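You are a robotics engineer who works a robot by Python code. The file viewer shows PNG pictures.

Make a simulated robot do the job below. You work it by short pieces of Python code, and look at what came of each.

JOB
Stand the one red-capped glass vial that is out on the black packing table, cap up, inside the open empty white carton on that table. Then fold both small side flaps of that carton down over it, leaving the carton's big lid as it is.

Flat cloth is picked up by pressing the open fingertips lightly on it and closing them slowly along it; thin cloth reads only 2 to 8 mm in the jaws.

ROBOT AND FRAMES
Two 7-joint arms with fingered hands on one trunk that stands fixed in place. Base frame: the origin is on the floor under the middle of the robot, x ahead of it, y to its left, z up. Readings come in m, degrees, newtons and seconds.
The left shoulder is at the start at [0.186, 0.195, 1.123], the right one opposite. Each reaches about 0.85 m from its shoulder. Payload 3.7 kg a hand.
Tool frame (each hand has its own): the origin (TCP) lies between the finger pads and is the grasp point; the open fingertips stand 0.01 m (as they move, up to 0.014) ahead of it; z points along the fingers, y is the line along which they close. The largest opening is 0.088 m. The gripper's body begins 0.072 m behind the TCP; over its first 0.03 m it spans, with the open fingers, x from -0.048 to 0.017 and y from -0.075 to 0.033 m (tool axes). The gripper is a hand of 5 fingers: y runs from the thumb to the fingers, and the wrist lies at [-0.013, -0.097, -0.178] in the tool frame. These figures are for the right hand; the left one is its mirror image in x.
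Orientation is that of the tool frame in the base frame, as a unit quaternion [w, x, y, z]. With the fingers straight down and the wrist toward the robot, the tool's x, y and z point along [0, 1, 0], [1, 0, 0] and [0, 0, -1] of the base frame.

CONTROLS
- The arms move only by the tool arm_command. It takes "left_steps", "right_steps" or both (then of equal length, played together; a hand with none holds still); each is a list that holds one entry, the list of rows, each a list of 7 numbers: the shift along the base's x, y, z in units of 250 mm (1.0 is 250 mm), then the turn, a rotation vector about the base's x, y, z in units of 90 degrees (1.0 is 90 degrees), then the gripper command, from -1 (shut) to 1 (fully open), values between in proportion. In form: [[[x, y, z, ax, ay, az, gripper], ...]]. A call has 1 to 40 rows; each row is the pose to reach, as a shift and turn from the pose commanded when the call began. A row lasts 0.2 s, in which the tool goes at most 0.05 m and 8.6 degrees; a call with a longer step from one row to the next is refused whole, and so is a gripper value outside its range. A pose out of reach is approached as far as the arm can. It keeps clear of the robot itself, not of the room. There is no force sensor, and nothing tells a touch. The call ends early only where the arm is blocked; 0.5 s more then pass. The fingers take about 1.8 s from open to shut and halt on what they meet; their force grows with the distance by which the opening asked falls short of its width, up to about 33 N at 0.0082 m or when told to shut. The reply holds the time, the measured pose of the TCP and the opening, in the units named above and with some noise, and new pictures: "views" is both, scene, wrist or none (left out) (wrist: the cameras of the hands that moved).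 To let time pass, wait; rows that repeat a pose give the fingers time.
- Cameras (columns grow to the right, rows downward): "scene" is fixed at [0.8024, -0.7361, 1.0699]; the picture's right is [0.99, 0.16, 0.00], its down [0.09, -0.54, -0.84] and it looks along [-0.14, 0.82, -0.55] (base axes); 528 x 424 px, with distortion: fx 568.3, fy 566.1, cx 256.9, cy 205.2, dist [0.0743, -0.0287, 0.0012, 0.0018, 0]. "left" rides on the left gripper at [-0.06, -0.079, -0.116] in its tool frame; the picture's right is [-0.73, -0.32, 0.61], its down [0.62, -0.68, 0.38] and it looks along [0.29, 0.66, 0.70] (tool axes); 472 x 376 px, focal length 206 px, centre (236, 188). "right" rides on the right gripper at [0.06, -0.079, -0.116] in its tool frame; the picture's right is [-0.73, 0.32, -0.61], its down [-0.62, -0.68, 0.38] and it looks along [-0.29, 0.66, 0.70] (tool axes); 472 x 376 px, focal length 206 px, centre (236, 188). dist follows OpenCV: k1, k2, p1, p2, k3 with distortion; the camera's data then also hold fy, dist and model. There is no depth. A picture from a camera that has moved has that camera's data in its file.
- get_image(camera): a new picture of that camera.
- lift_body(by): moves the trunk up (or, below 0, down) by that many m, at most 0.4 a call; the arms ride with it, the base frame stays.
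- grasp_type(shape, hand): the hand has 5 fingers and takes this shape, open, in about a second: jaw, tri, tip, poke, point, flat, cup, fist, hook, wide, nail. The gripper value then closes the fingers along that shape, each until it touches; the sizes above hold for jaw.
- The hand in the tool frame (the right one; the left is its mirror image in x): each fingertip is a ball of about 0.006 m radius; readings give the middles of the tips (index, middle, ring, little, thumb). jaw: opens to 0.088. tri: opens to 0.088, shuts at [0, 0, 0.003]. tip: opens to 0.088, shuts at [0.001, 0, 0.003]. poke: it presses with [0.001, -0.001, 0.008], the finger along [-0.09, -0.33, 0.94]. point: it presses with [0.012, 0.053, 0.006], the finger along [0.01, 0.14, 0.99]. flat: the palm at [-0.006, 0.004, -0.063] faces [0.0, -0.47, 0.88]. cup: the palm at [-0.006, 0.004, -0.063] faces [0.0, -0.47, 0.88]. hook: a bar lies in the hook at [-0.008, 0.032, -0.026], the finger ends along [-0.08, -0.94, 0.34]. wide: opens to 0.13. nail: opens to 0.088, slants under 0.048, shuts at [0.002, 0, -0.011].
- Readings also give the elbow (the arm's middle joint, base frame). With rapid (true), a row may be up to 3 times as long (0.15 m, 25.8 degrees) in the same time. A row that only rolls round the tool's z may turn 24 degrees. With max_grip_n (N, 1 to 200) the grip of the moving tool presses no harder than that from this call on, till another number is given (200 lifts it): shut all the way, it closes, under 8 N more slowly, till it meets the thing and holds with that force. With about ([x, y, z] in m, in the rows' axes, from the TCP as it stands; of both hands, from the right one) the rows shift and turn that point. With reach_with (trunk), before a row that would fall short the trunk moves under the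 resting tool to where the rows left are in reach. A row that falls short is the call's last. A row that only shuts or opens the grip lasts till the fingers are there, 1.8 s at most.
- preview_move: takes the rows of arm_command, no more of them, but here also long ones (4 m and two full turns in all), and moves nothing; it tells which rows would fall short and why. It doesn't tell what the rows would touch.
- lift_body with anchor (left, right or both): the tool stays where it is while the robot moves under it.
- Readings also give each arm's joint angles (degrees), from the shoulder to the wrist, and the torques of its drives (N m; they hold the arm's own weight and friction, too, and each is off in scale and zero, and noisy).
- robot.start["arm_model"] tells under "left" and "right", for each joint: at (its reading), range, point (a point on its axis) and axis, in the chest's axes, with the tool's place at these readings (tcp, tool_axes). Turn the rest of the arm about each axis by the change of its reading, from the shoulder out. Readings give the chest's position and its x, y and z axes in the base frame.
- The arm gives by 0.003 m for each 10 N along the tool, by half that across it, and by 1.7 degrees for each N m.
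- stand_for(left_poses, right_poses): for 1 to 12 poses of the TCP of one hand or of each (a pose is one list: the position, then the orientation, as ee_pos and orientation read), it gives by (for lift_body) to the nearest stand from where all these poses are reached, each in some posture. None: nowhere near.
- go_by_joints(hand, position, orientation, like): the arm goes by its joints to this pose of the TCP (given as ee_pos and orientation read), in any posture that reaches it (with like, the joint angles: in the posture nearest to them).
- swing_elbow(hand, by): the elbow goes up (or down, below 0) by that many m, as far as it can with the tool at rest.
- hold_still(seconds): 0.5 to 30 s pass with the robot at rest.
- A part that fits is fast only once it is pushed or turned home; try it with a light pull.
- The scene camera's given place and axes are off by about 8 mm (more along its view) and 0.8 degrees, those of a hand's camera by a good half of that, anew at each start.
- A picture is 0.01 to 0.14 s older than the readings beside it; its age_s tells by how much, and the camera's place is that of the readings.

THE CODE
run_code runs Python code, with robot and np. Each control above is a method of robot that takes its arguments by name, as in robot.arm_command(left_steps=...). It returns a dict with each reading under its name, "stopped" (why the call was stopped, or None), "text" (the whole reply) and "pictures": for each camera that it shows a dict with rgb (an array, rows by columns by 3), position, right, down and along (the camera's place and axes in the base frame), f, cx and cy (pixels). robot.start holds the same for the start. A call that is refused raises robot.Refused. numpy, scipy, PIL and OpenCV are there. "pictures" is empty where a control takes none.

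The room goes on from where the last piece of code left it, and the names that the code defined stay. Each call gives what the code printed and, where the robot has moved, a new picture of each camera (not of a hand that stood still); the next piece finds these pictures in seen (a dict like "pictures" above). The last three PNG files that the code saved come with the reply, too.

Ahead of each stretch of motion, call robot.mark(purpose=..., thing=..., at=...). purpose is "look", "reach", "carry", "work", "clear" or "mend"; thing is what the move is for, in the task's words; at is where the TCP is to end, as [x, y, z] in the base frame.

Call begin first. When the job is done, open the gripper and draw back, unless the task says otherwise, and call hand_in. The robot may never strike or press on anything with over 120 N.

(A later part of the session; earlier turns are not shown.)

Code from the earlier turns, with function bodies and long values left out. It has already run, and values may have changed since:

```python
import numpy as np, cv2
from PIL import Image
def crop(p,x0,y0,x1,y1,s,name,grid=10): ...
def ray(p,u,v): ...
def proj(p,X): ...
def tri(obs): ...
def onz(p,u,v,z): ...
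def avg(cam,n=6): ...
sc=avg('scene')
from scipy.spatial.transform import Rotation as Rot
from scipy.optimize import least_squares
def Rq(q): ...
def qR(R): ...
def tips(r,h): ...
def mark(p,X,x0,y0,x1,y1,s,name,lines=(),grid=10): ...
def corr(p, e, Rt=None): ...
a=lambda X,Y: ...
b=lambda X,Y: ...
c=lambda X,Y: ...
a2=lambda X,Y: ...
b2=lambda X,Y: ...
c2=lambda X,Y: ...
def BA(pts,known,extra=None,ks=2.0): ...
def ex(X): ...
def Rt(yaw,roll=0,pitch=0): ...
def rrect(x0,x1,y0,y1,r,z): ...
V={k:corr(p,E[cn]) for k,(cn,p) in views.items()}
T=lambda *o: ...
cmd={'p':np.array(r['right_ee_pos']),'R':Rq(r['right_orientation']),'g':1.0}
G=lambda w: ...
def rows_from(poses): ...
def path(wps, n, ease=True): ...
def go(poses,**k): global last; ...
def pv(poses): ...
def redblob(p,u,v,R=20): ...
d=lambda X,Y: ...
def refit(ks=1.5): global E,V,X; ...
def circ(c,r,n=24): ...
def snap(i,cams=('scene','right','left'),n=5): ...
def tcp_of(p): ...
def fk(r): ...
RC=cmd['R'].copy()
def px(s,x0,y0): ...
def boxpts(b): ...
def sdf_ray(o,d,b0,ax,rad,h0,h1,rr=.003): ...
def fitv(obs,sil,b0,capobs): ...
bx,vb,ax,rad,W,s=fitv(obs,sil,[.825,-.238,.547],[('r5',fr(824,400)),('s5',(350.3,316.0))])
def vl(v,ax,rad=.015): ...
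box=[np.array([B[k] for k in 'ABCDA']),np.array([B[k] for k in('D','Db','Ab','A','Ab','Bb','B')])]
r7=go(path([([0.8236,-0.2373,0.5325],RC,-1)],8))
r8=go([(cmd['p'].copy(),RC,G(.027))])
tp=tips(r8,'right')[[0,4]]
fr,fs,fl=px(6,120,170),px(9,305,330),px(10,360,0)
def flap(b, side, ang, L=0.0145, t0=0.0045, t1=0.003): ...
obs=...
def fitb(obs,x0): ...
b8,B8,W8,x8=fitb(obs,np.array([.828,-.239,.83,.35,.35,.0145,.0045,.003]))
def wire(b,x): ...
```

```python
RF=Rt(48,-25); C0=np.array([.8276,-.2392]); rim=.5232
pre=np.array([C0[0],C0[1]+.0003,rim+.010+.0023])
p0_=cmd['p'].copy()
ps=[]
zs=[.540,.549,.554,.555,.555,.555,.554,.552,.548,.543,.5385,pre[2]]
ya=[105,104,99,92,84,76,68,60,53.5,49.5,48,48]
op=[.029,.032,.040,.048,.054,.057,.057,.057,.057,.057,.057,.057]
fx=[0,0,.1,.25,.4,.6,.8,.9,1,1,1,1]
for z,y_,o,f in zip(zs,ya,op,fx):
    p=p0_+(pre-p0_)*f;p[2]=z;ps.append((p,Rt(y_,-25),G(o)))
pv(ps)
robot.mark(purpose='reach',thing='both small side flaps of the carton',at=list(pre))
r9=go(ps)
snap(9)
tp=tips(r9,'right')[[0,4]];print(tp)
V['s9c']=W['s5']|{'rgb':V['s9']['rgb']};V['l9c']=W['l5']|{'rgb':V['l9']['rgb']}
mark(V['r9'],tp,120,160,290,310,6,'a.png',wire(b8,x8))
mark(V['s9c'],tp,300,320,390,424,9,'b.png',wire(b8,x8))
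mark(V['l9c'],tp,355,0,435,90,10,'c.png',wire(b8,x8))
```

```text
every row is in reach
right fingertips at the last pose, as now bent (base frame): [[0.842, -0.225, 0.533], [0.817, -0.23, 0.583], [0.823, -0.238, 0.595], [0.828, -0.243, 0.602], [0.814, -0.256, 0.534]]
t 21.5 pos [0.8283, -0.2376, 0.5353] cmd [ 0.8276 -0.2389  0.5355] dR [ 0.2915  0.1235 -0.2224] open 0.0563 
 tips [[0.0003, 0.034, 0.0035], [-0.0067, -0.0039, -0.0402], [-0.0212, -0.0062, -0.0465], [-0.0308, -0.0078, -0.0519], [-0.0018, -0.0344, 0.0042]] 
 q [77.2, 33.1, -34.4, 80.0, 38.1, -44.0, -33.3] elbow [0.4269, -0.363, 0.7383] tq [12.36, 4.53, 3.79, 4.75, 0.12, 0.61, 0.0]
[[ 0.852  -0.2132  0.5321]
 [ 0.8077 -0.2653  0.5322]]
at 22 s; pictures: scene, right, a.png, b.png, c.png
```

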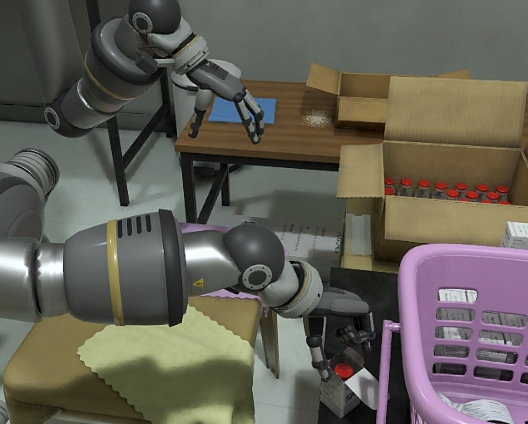

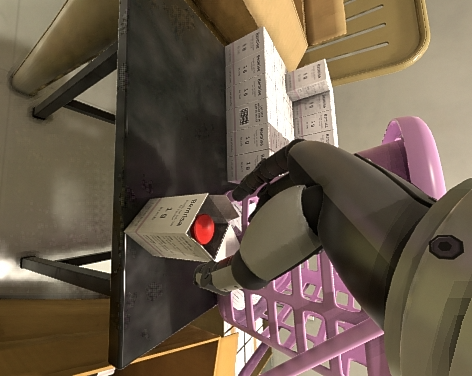

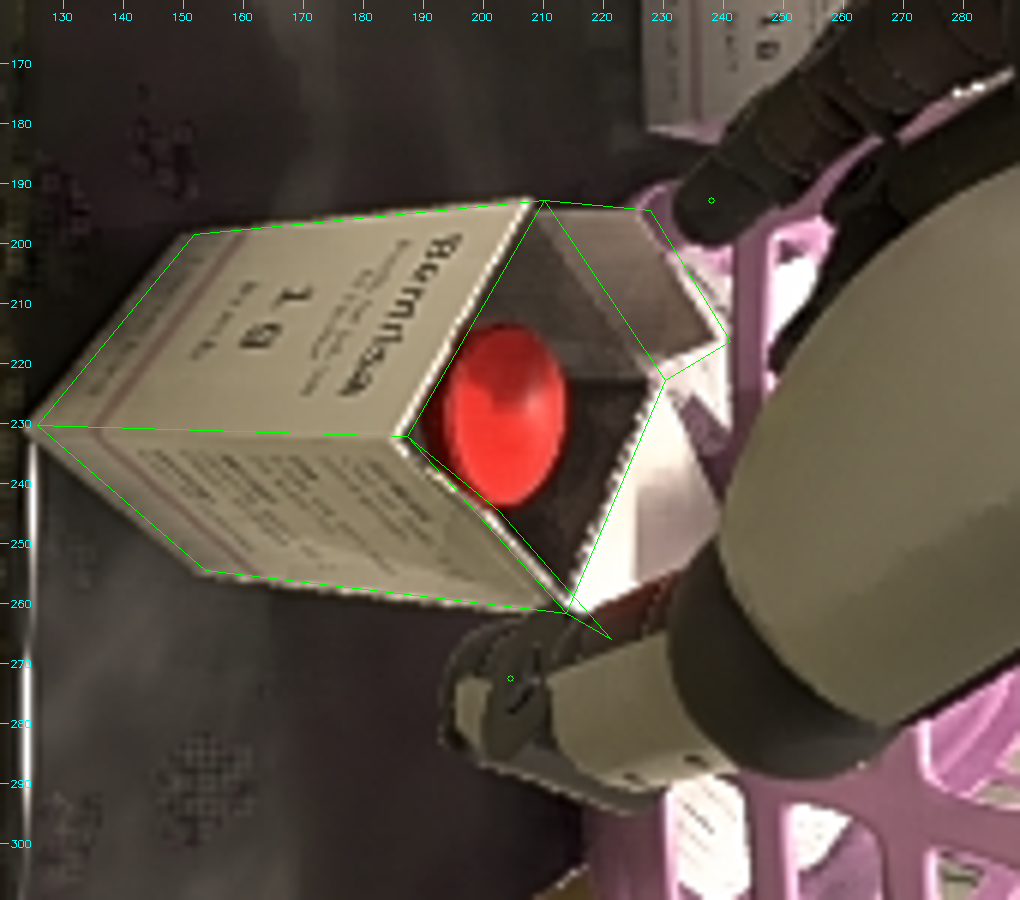

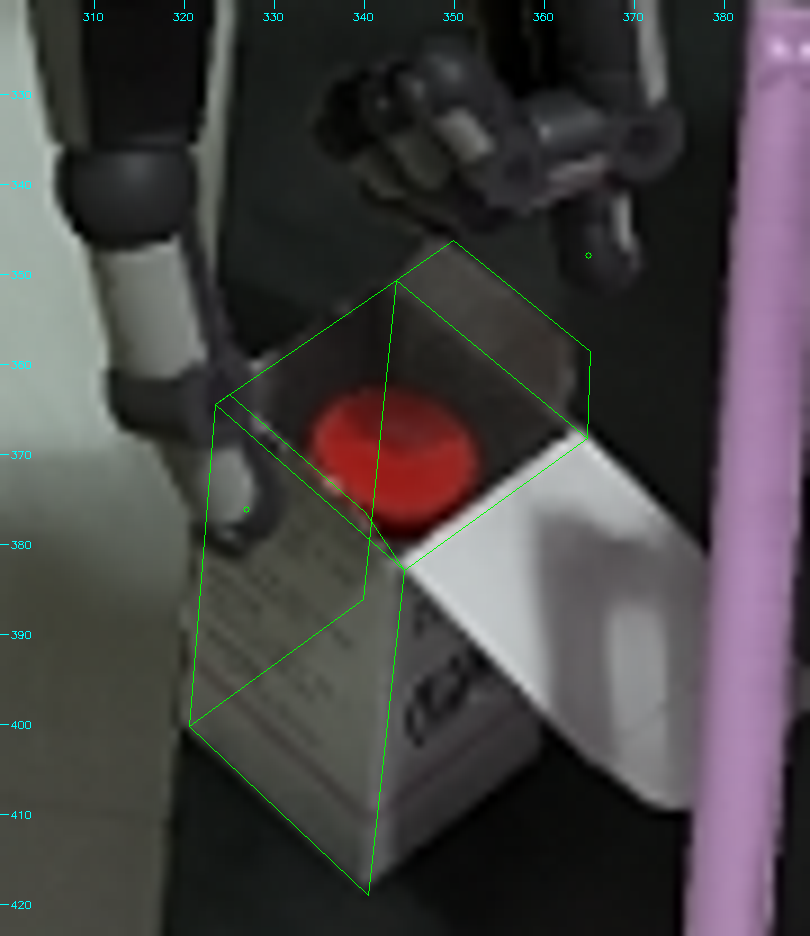

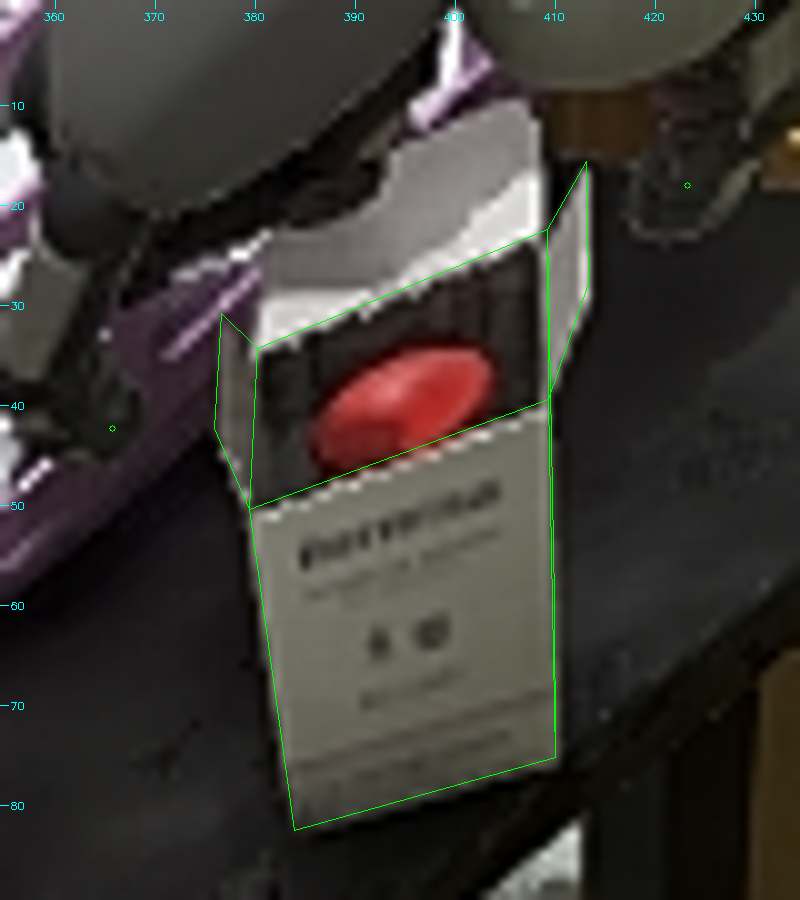

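```python
fr,fs,fl=px(6,120,160),px(9,300,320),px(10,355,0)
obs={'r9':{'A':fr(396,440),'B':fr(527,199),'C':fr(655,377),'Ab':fr(29,429),'Bb':fr(185,233),'Db':fr(200,573),'f+2':fr(718,340)},
's9c':{'C':fs(579,430),'D':fs(400,561),'Db':fs(367,886),'Ab':fs(186,718)},
'l9c':{'A':fl(546,408),'B':fl(254,518),'C':fl(257,347),'D':fl(540,238),'Ab':fl(553,760),'Bb':fl(294,829),'f-1':fl(591,292),'f-2':fl(585,172)}}
b9,B9,W9,x9=fitb(obs,x8[:8])
def loc(P,b):
    d=np.atleast_2d(P)-[b[0],b[1],b[6]];return (d@Rot.from_euler('z',b[2]).as_matrix())*1000
for nm,o in(('thumb',[('r9',fr(500,680)),('s9c',fs(232,505)),('l9c',fl(675,190))]),('index',[('r9',fr(710,207)),('s9c',fs(598,255)),('l9c',fl(100,420))]),('cap',[('r9',fr(505,415)),('s9c',fs(396,455)),('l9c',fl(403,418))])):
    P,e=tri([(W9[k],*q) for k,q in o]);print(nm,P,loc(P,b9),e)
print('readings',loc(tp,b9))
print('by cmd',loc(cmd['p']+np.array(r9['right_fingertips'])[[0,4]]@cmd['R'].T,b9))
```

```text
centre [ 0.8269 -0.2381] yaw 48.71440756428318 flaps [24.9226 15.4021] [0.0113 0.0062 0.0042] cost 6.446543523662907
thumb [ 0.8068 -0.2644  0.5324] [[-32.9552  -2.2876   9.2575]] [array([-0.1, -0.1]), array([ 0.9, -0.5]), array([1.2, 0. ])]
index [ 0.8537 -0.2132  0.5325] [[36.4099 -3.6827  9.3267]] [array([0.5, 0.1]), array([ 0.3, -0.2]), array([0.4, 0.4])]
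cap [ 0.8273 -0.2394  0.5159] [[-0.6033 -1.1656 -7.3141]] [array([-0.6, -0.3]), array([-0.2,  0.2]), array([-0.2, -0.4])]
readings [[ 35.3337  -2.4648   8.9076]
 [-33.0936  -3.5461   8.9904]]
by cmd [[ 33.8937  -2.6809   9.0344]
 [-34.5284  -4.027    9.2875]]
at 22 s; pictures: none, as the robot has not moved
```

```python
ux=np.array([np.cos(b9[2]),np.sin(b9[2]),0]);uy=np.array([-ux[1],ux[0],0]);uz=np.array([0,0,1.])
base=cmd['p']-.0011*ux+.0015*uy
ps=[(base+dz*uz,RF,G(o)) for o,dz in[(.049,.001),(.041,.001),(.033,.001),(.026,.001),(.019,.0005),(.013,0),(.008,-.0007)]]
robot.mark(purpose='work',thing='both small side flaps of the carton',at=list(base-.006*uz))
r10=go(ps)
def look(i,r):
    snap(i);tp=tips(r,'right')[[0,4]];print(loc(tp,b9))
    V[f's{i}c']=W9['s9c']|{'rgb':V[f's{i}']['rgb']};V[f'l{i}c']=W9['l9c']|{'rgb':V[f'l{i}']['rgb']}
    mark(V[f'r{i}'],None,120,160,290,310,6,'a.png')
    mark(V[f's{i}c'],tp,300,320,390,424,9,'b.png',wire(b9,x9)[:2])
    mark(V[f'l{i}c'],tp,355,0,435,90,10,'c.png',wire(b9,x9)[1:2])
look(10,r10)
```

```text
t 26.2 pos [0.8269, -0.2364, 0.5346] cmd [ 0.8257 -0.2387  0.5348] dR [0.3987 0.2288 0.0409] open 0.0072 
 tips [[0.0012, 0.0088, 0.0036], [-0.0067, -0.0039, -0.0402], [-0.0212, -0.0062, -0.0465], [-0.0308, -0.0078, -0.0519], [0.0002, -0.0107, 0.0039]] 
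 q [76.9, 33.3, -34.3, 80.5, 38.0, -44.1, -33.1] elbow [0.4239, -0.3631, 0.7388] tq [12.68, 4.77, 3.78, 4.92, 0.09, 0.54, 0.04]
[[10.1321  0.617   7.6823]
 [-9.379  -0.1877  7.7763]]
at 26 s; pictures: scene, right, a.png, b.png, c.png
```

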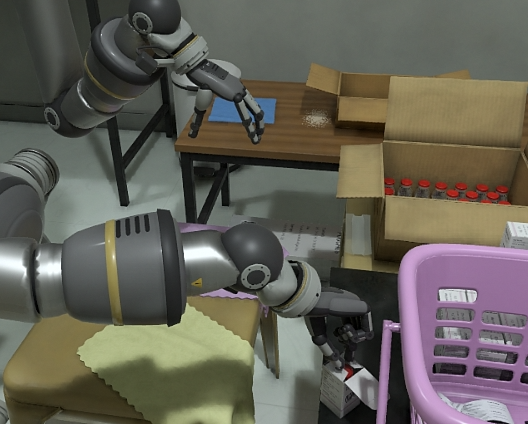

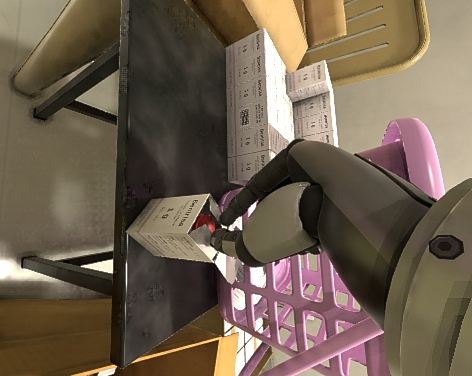

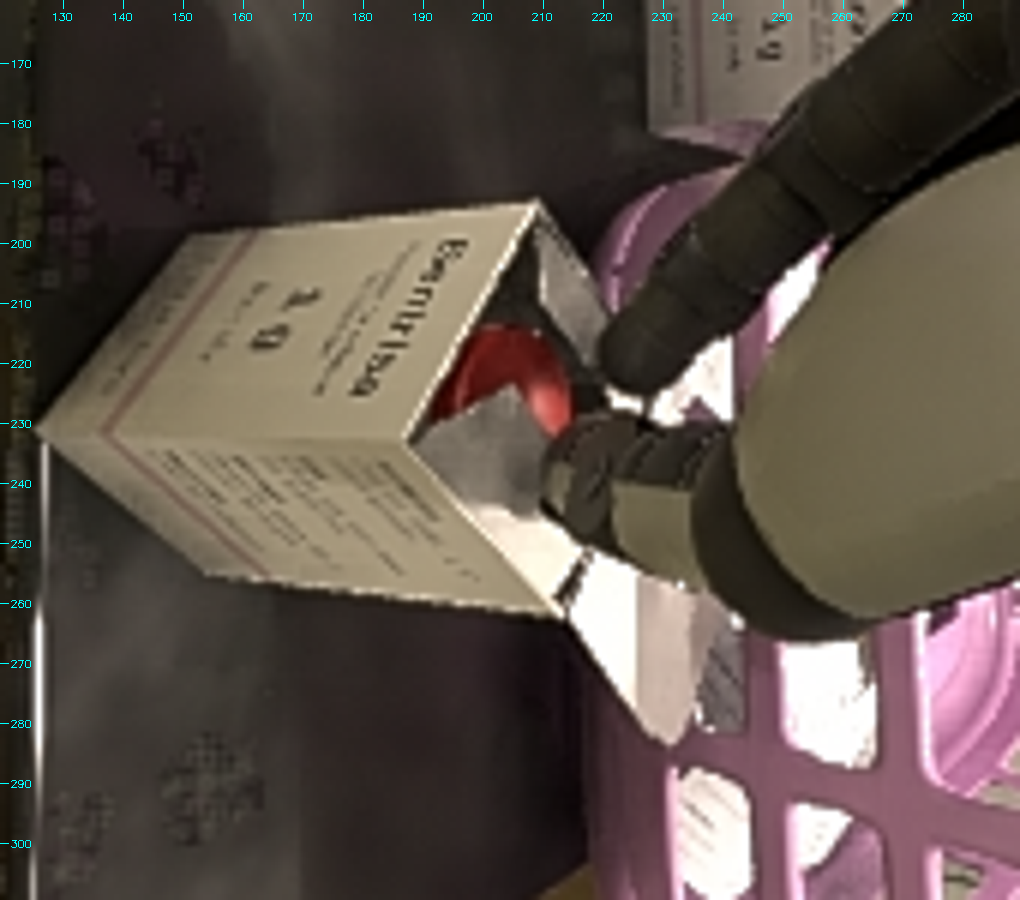

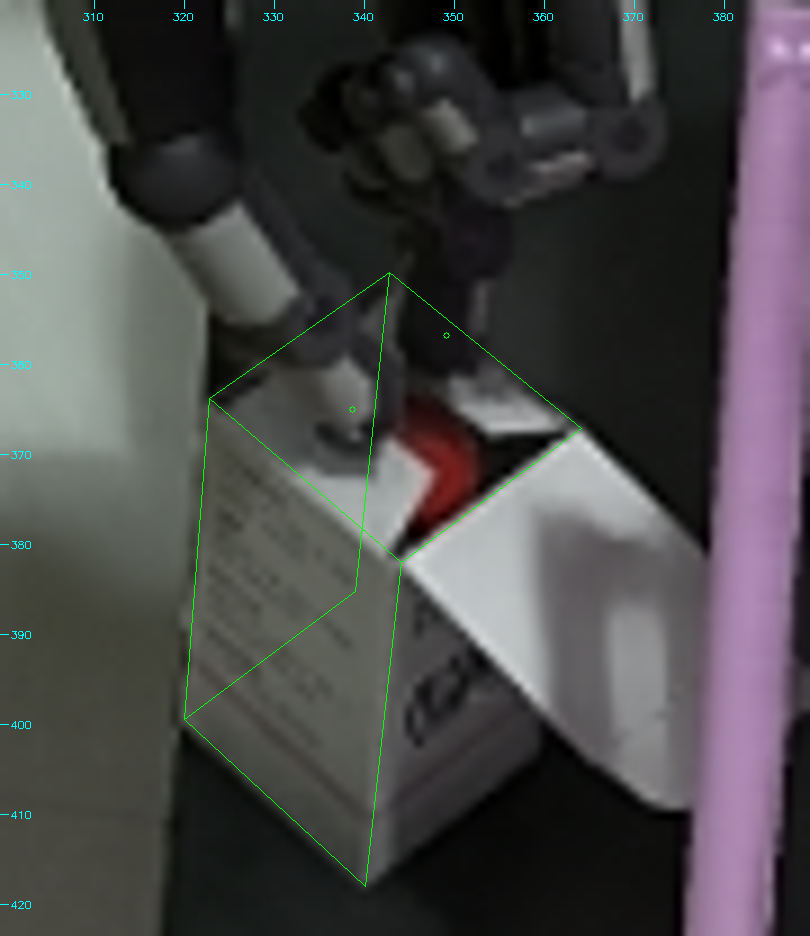

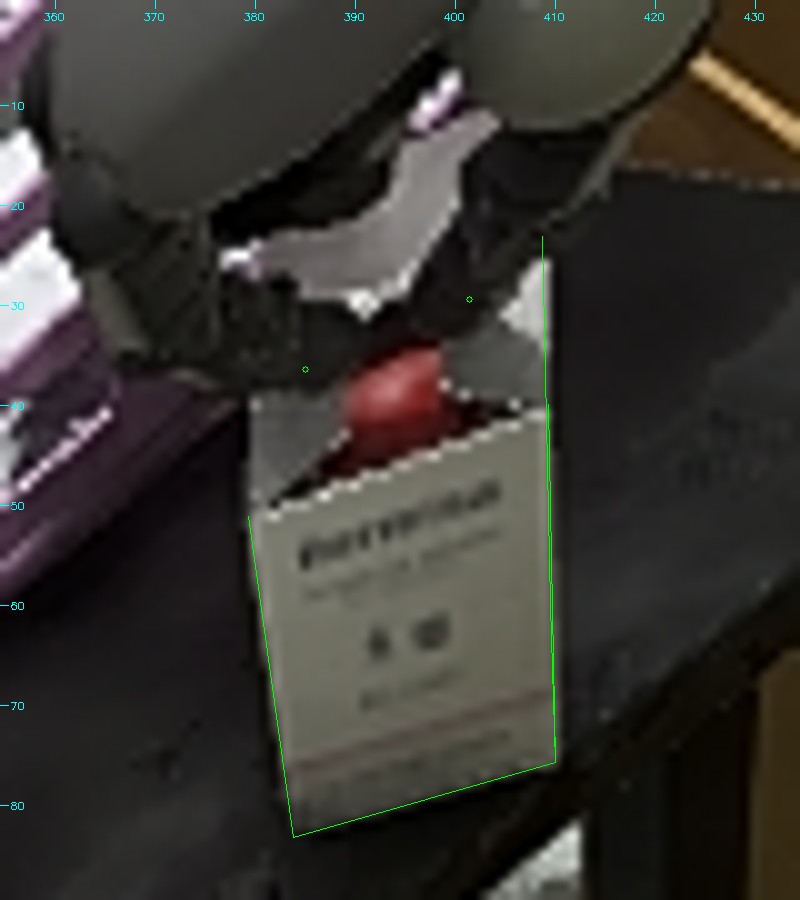

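```python
obs={'r10':{'A':fr(409,441),'B':fr(538,202),'D':fr(562,616),'Ab':fr(38,430),'Bb':fr(192,234),'Db':fr(205,573),'f-1':fr(514,383),'f+1':fr(541,300)},
's10c':{'C':fs(579,430),'D':fs(400,561),'Db':fs(367,886),'Ab':fs(186,718),'f-2':fs(434,474),'f+2':fs(487,436)},
'l10c':{'A':fl(546,408),'B':fl(254,518),'Ab':fl(553,760),'Bb':fl(294,829),'f-1':fl(441,385),'f+1':fl(349,432)}}
x0=x9[:8].copy();x0[3:5]=-1.3
b10,B10,W10,x10=fitb(obs,x0)
mark(W10['r10'],None,170,180,250,280,9,'a.png',wire(b10,x10))
for nm,o in(('thumb',[('r10',fr(597,468)),('s10c',fs(360,400))]),('index',[('r10',fr(640,357)),('s10c',fs(440,332))])):
    P,e=tri([(W10[k],*q) for k,q in o]);print(nm,P,loc(P,b10),e)
```

```text
centre [ 0.8268 -0.2383] yaw 48.40737492677099 flaps [-65.806  -75.0809] [0.0127 0.0051 0.0051] cost 8.121188909162399
thumb [ 0.822  -0.2451  0.533 ] [[-8.2879 -0.8395  9.8582]] [array([-0.3,  0.3]), array([ 0.1, -0.2])]
index [ 0.8319 -0.2324  0.5333] [[ 7.7996  0.1141 10.1726]] [array([ 0.3, -0.3]), array([-0.2,  0.2])]
at 26 s; pictures: a.png
```

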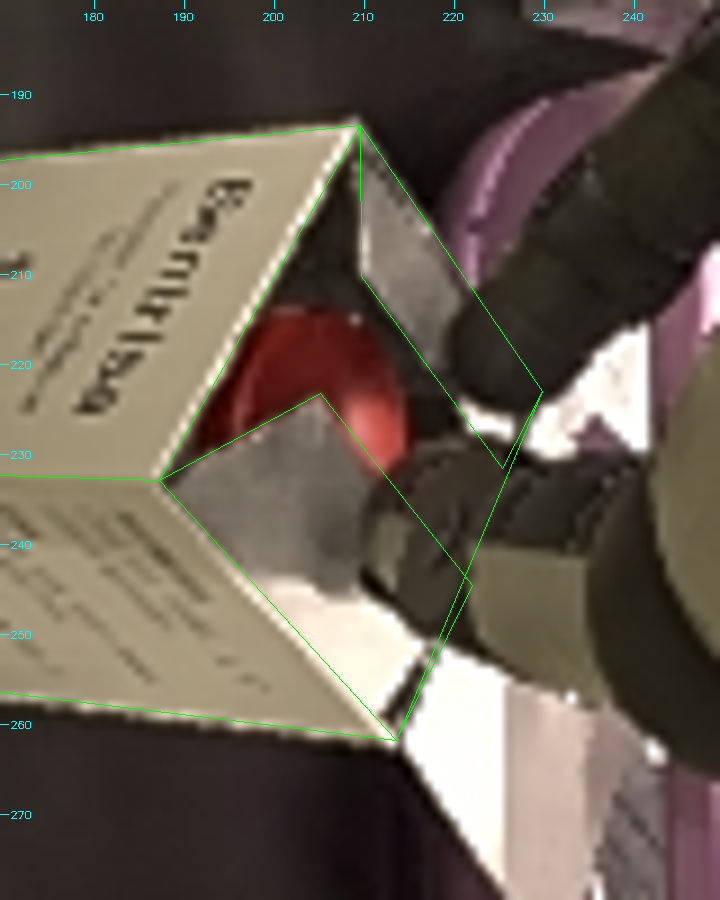

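```python
p1=cmd['p'].copy();g=cmd['g']
r11=go([(p1-dz*uz,RF,g) for dz in(.003,.0055,.007)])
look(11,r11)
```

```text
t 26.9 pos [0.8276, -0.2378, 0.5321] cmd [ 0.8257 -0.2387  0.5278] dR [ 0.1727  0.1955 -0.1009] open 0.0077 
 tips [[0.0012, 0.0088, 0.0036], [-0.0071, -0.0033, -0.0389], [-0.0206, -0.0053, -0.0463], [-0.0308, -0.0078, -0.0519], [0.0002, -0.0107, 0.0039]] 
 q [76.8, 33.0, -34.4, 79.6, 37.9, -43.4, -33.4] elbow [0.4206, -0.3642, 0.7383] tq [10.9, 4.14, 2.66, 3.11, -0.04, 0.33, -0.02]
[[ 9.5309 -0.8659  5.1611]
 [-9.9818 -1.6221  5.308 ]]
at 27 s; pictures: scene, right, a.png, b.png, c.png
```

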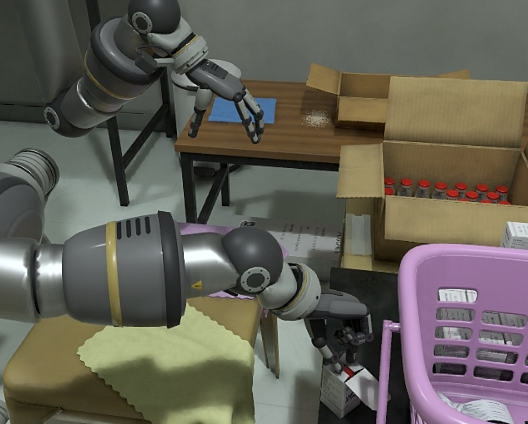

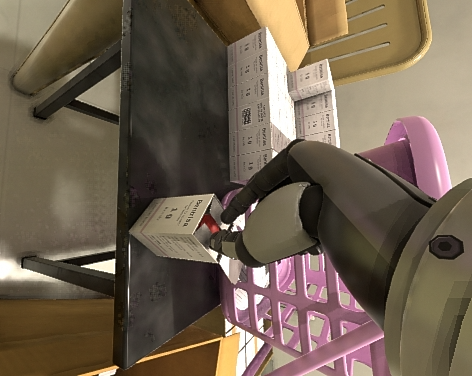

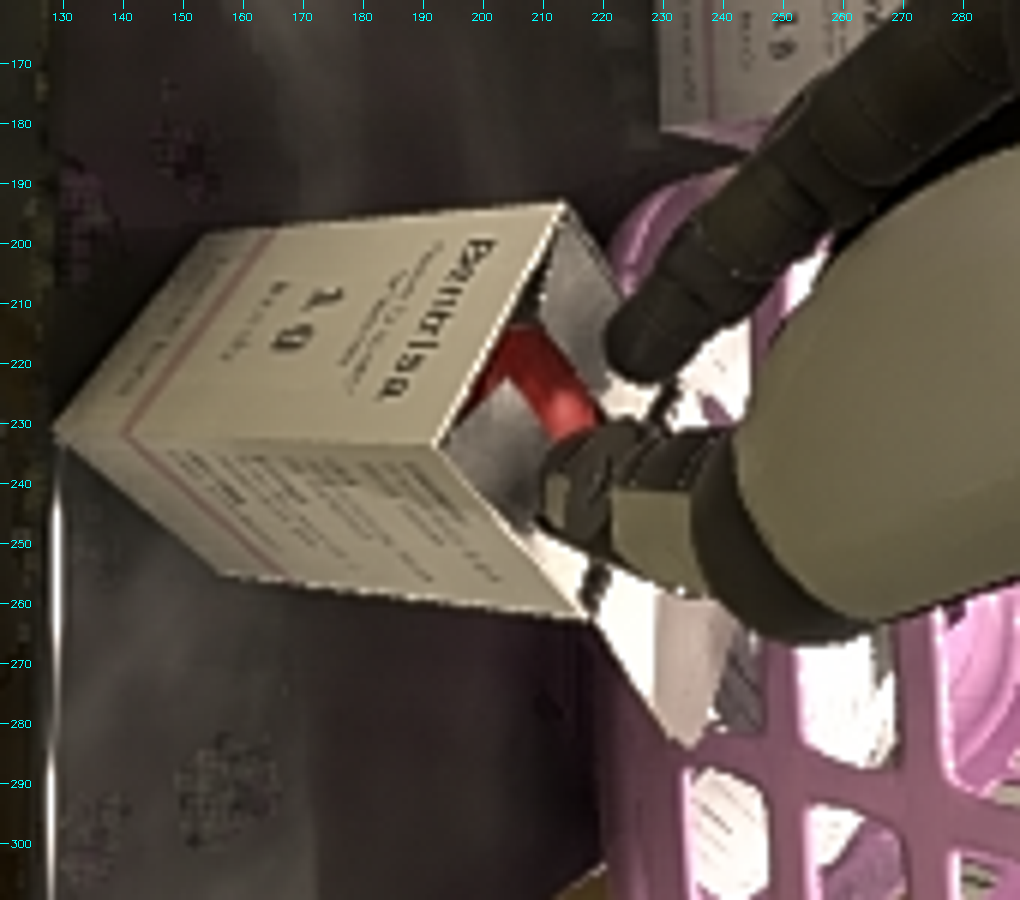

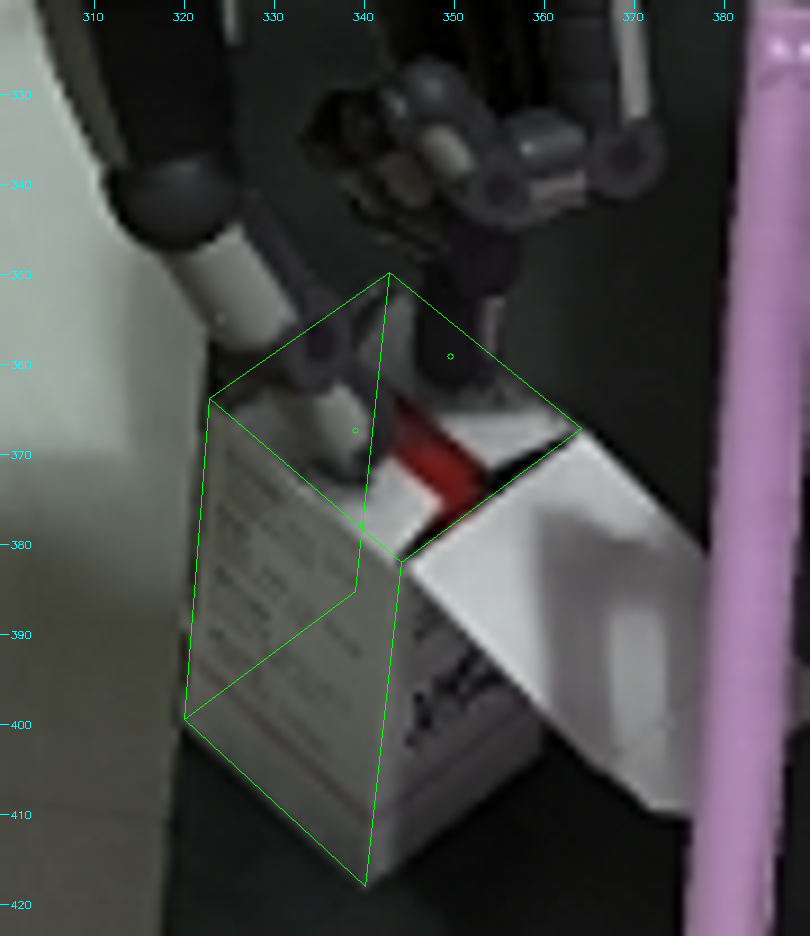

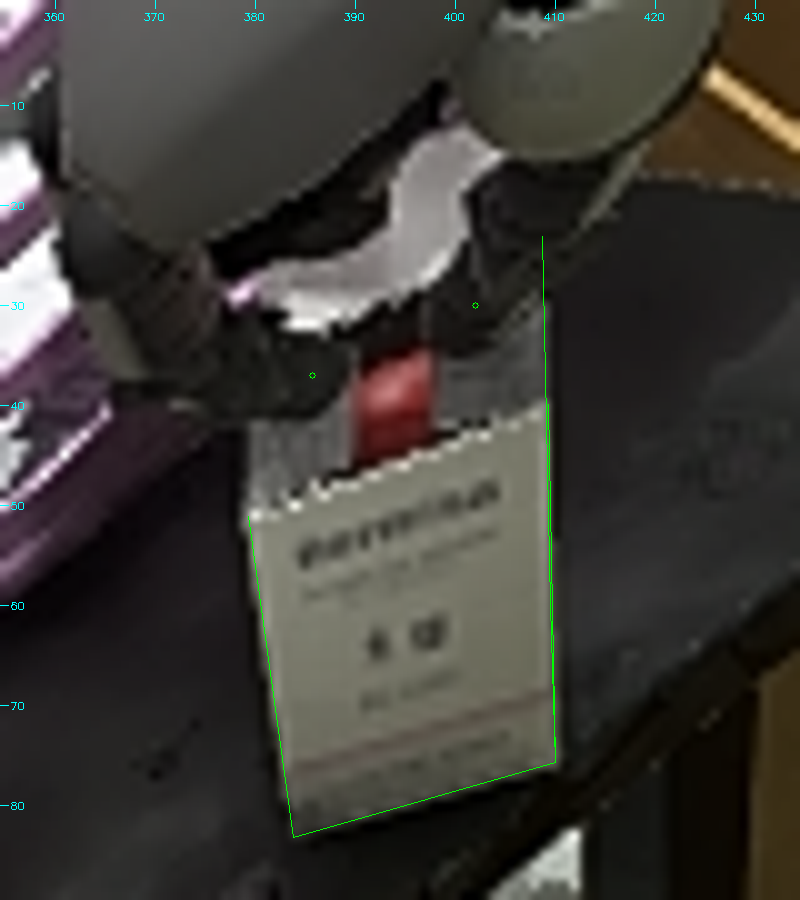

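```python
obs={'r11':{'A':fr(437,447),'B':fr(563,205),'D':fr(590,619),'Ab':fr(52,429),'Bb':fr(208,234),'Db':fr(218,574),'f-1':fr(508,378),'f+1':fr(538,317)},
's11c':{'C':fs(581,431),'D':fs(403,563),'Db':fs(369,886),'Ab':fs(186,718),'f-2':fs(444,500),'f+2':fs(482,468)},
'l11c':{'A':fl(546,408),'B':fl(252,518),'Ab':fl(553,760),'Bb':fl(294,829)}}
x0=x10[:8].copy();x0[3:5]=-1.55
b11,B11,W11,x11=fitb(obs,x0)
mark(W11['r11'],None,170,180,250,280,9,'a.png',wire(b11,x11))
```

```text
centre [ 0.827  -0.2384] yaw 48.481700525832494 flaps [-95.0841 -96.0495] [0.0134 0.006  0.0046] cost 6.66025141879446
at 27 s; pictures: a.png
```

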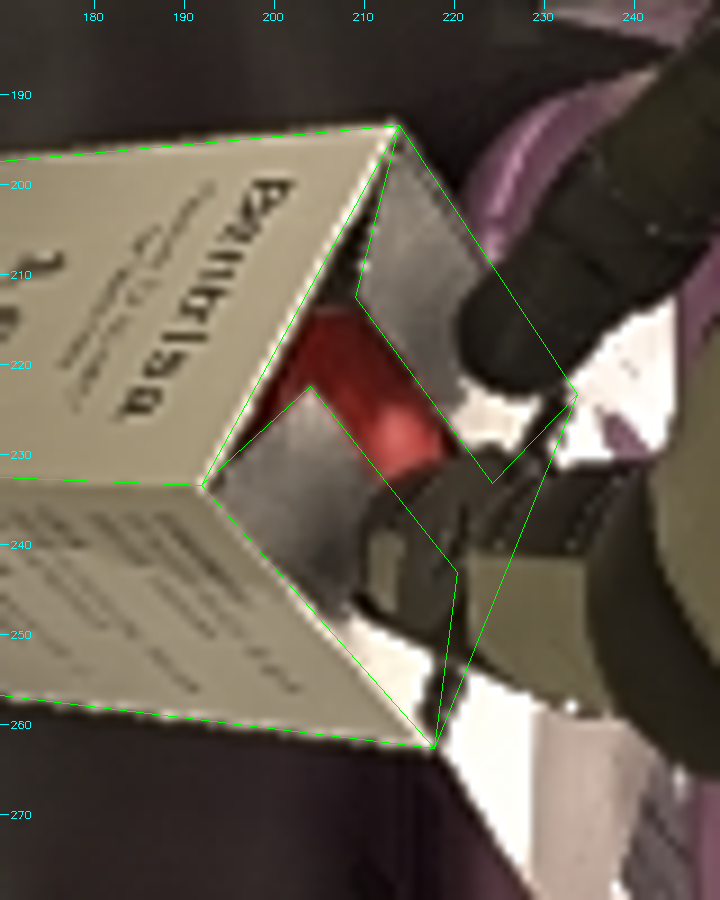

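```python
robot.mark(purpose='clear',thing='both small side flaps of the carton',at=list(p1+[-.008,0,.03]))
r12=go([(p1+np.array(d),RF,g) for d in([0,0,-.002],[0,0,.006],[-.002,0,.018],[-.008,0,.030])])
look(12,r12)
```

```text
t 28.2 pos [0.8169, -0.2372, 0.5653] cmd [ 0.8177 -0.2387  0.5648] dR [ 0.2369  0.051  -0.0689] open 0.0057 
 tips [[0.0012, 0.01, 0.0045], [-0.0071, -0.0033, -0.0389], [-0.0206, -0.0053, -0.0463], [-0.0308, -0.0078, -0.0519], [0.0002, -0.0107, 0.0039]] 
 q [76.1, 35.8, -32.9, 87.5, 37.4, -48.7, -30.0] elbow [0.4158, -0.3767, 0.7461] tq [12.14, 5.55, 4.27, 4.75, 0.01, 0.48, 0.03]
[[  4.1283   7.1769  37.5698]
 [-16.5811   6.804   38.4827]]
at 28 s; pictures: scene, right, a.png, b.png, c.png
```

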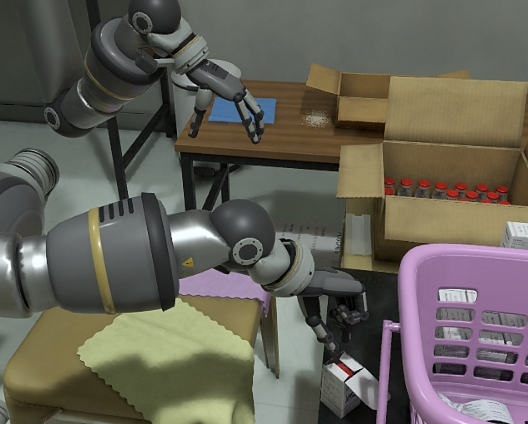

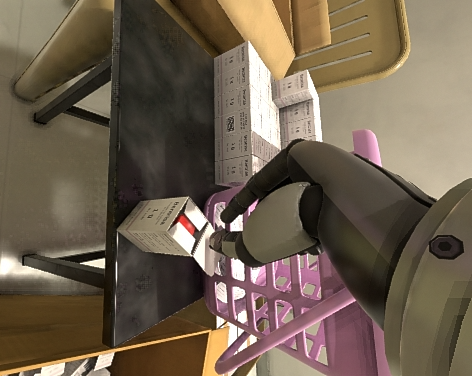

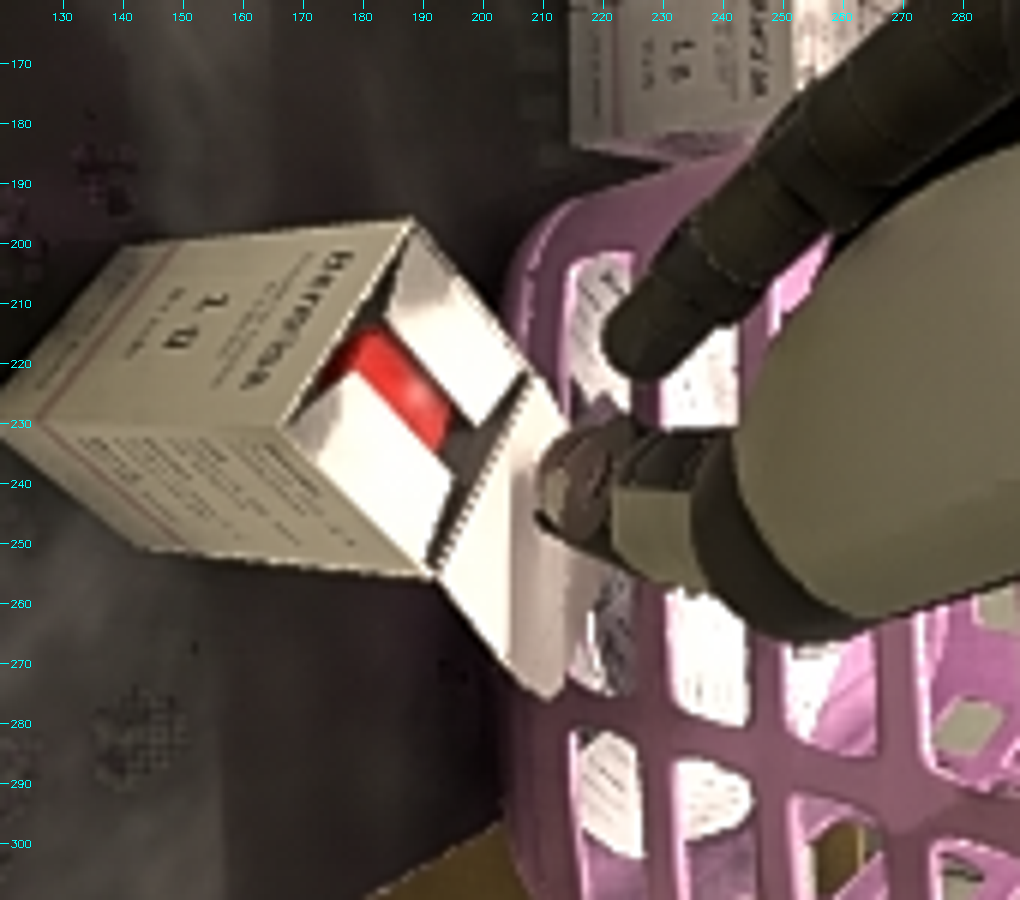

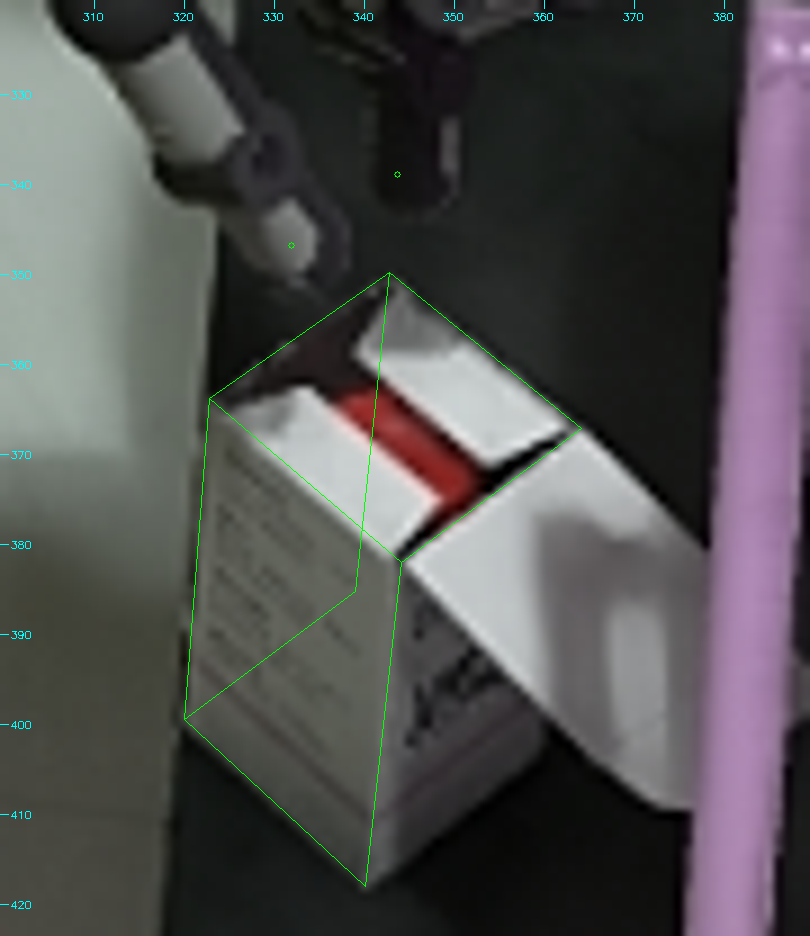

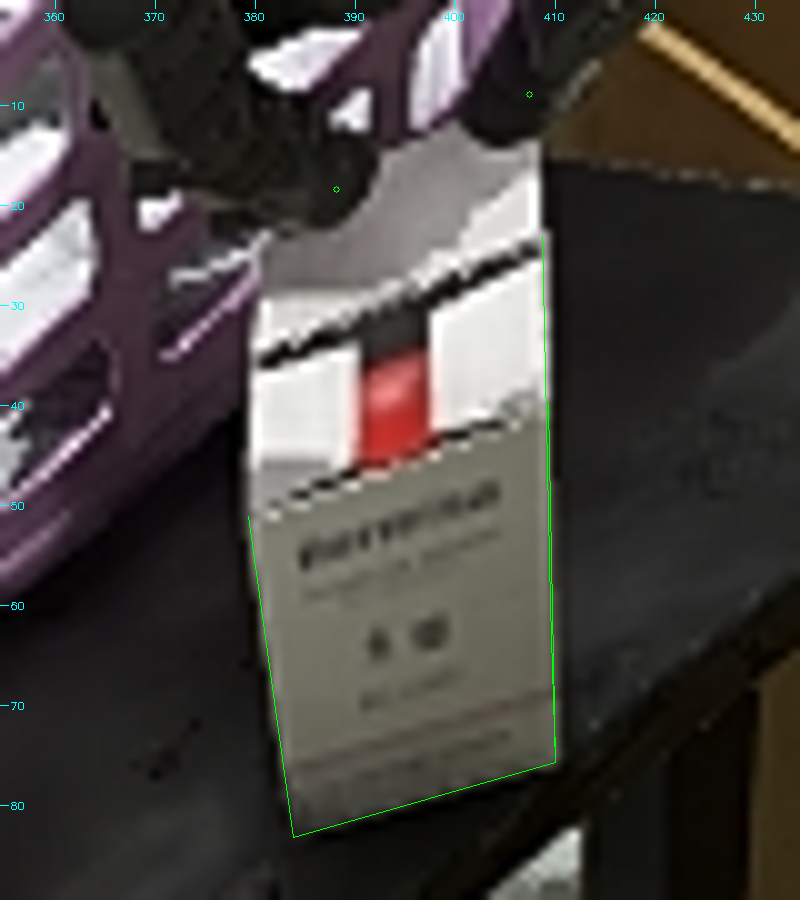

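```python
end=np.array([0.68,-0.25,0.65])
ps=path([(end,RF,1.0)],9);pv(ps)
robot.mark(purpose='clear',thing='carton',at=list(end))
r13=go(ps,max_grip_n=200)
snap(13)
V['s13c']=W9['s9c']|{'rgb':V['s13']['rgb']}
mark(V['s13c'],None,300,320,390,424,8,'b.png',[flap(b11,s_,-np.pi/2,*x11[5:8]) for s_ in(-1,1)])
u,v=proj(V['r13'],[.827,-.238,.5])[0].astype(int)
crop(V['r13'],u-60,v-55,u+60,v+55,7,'a.png')
df=np.abs(V['s13']['rgb'].astype(int)-sc['rgb']).max(2)
Image.fromarray(np.hstack([sc['rgb'],V['s13']['rgb'],np.repeat(np.clip(df*4,0,255).astype(np.uint8)[...,None],3,2)])).save('c.png')
```

```text
every row is in reach
right fingertips at the last pose, as now bent (base frame): [[0.688, -0.242, 0.646], [0.671, -0.245, 0.689], [0.677, -0.253, 0.701], [0.681, -0.259, 0.711], [0.674, -0.258, 0.648]]
t 30.5 pos [0.6808, -0.2483, 0.6508] cmd [ 0.68 -0.25  0.65] dR [ 0.2369  0.051  -0.0689] open 0.0496 
 tips [[-0.0004, 0.0304, 0.0041], [-0.0071, -0.0033, -0.0389], [-0.0206, -0.0053, -0.0463], [-0.0308, -0.0078, -0.0519], [-0.0011, -0.0314, 0.0034]] 
 q [56.1, 54.9, -21.9, 125.2, 35.5, -58.5, -11.7] elbow [0.3233, -0.4593, 0.7897] tq [7.51, 8.31, 4.39, 3.98, -0.01, 0.43, -0.02]
at 31 s; pictures: scene, right, b.png, a.png, c.png
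```

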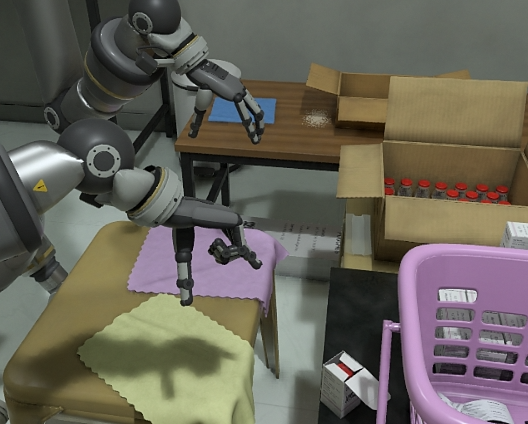

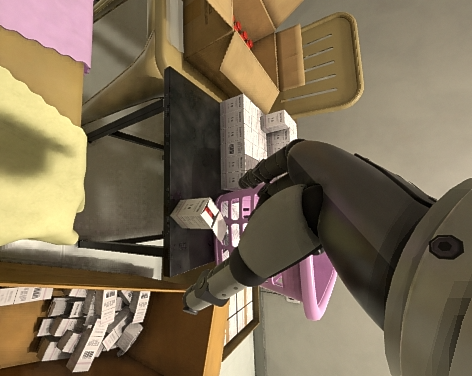

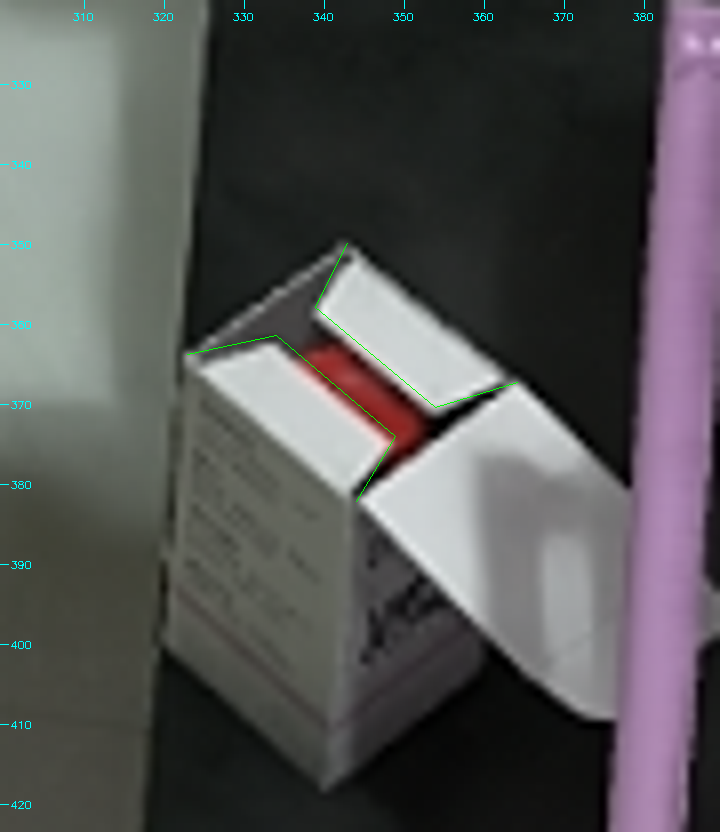

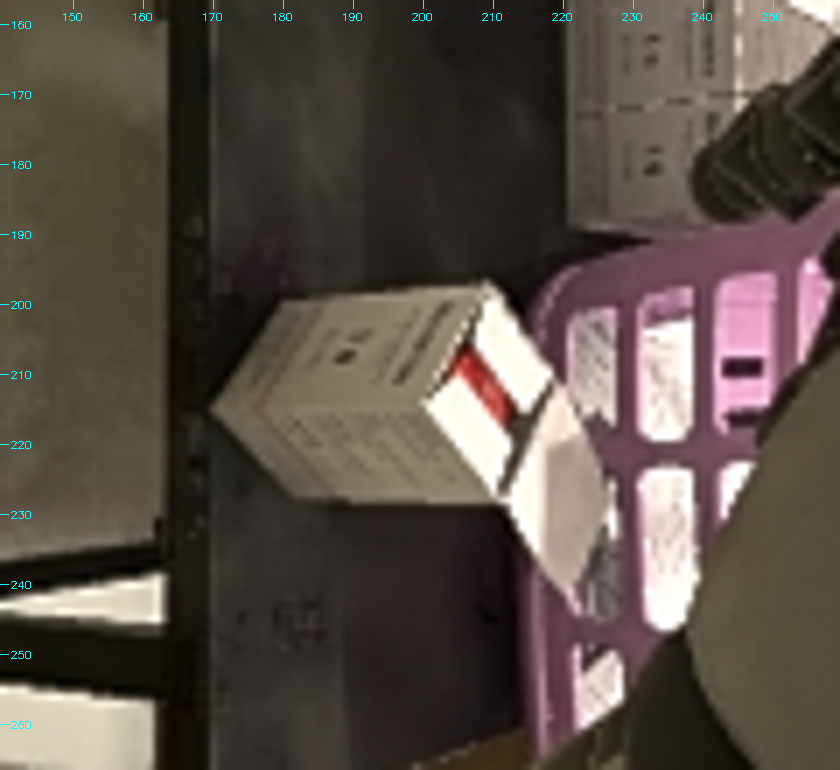

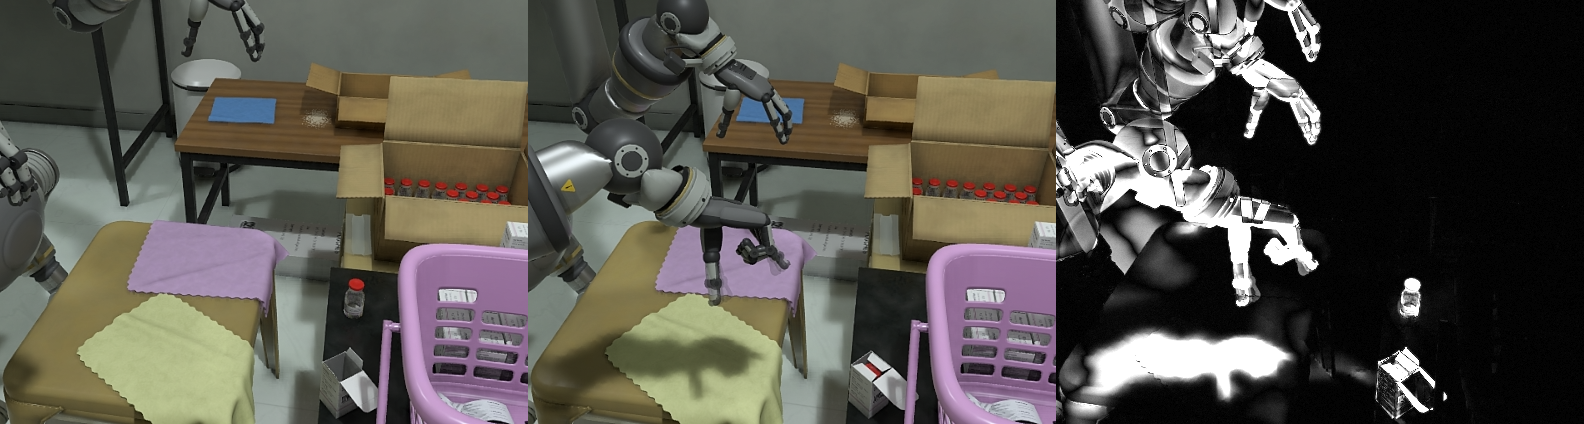

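Request:
hand_in()

```text
Handed in.
```

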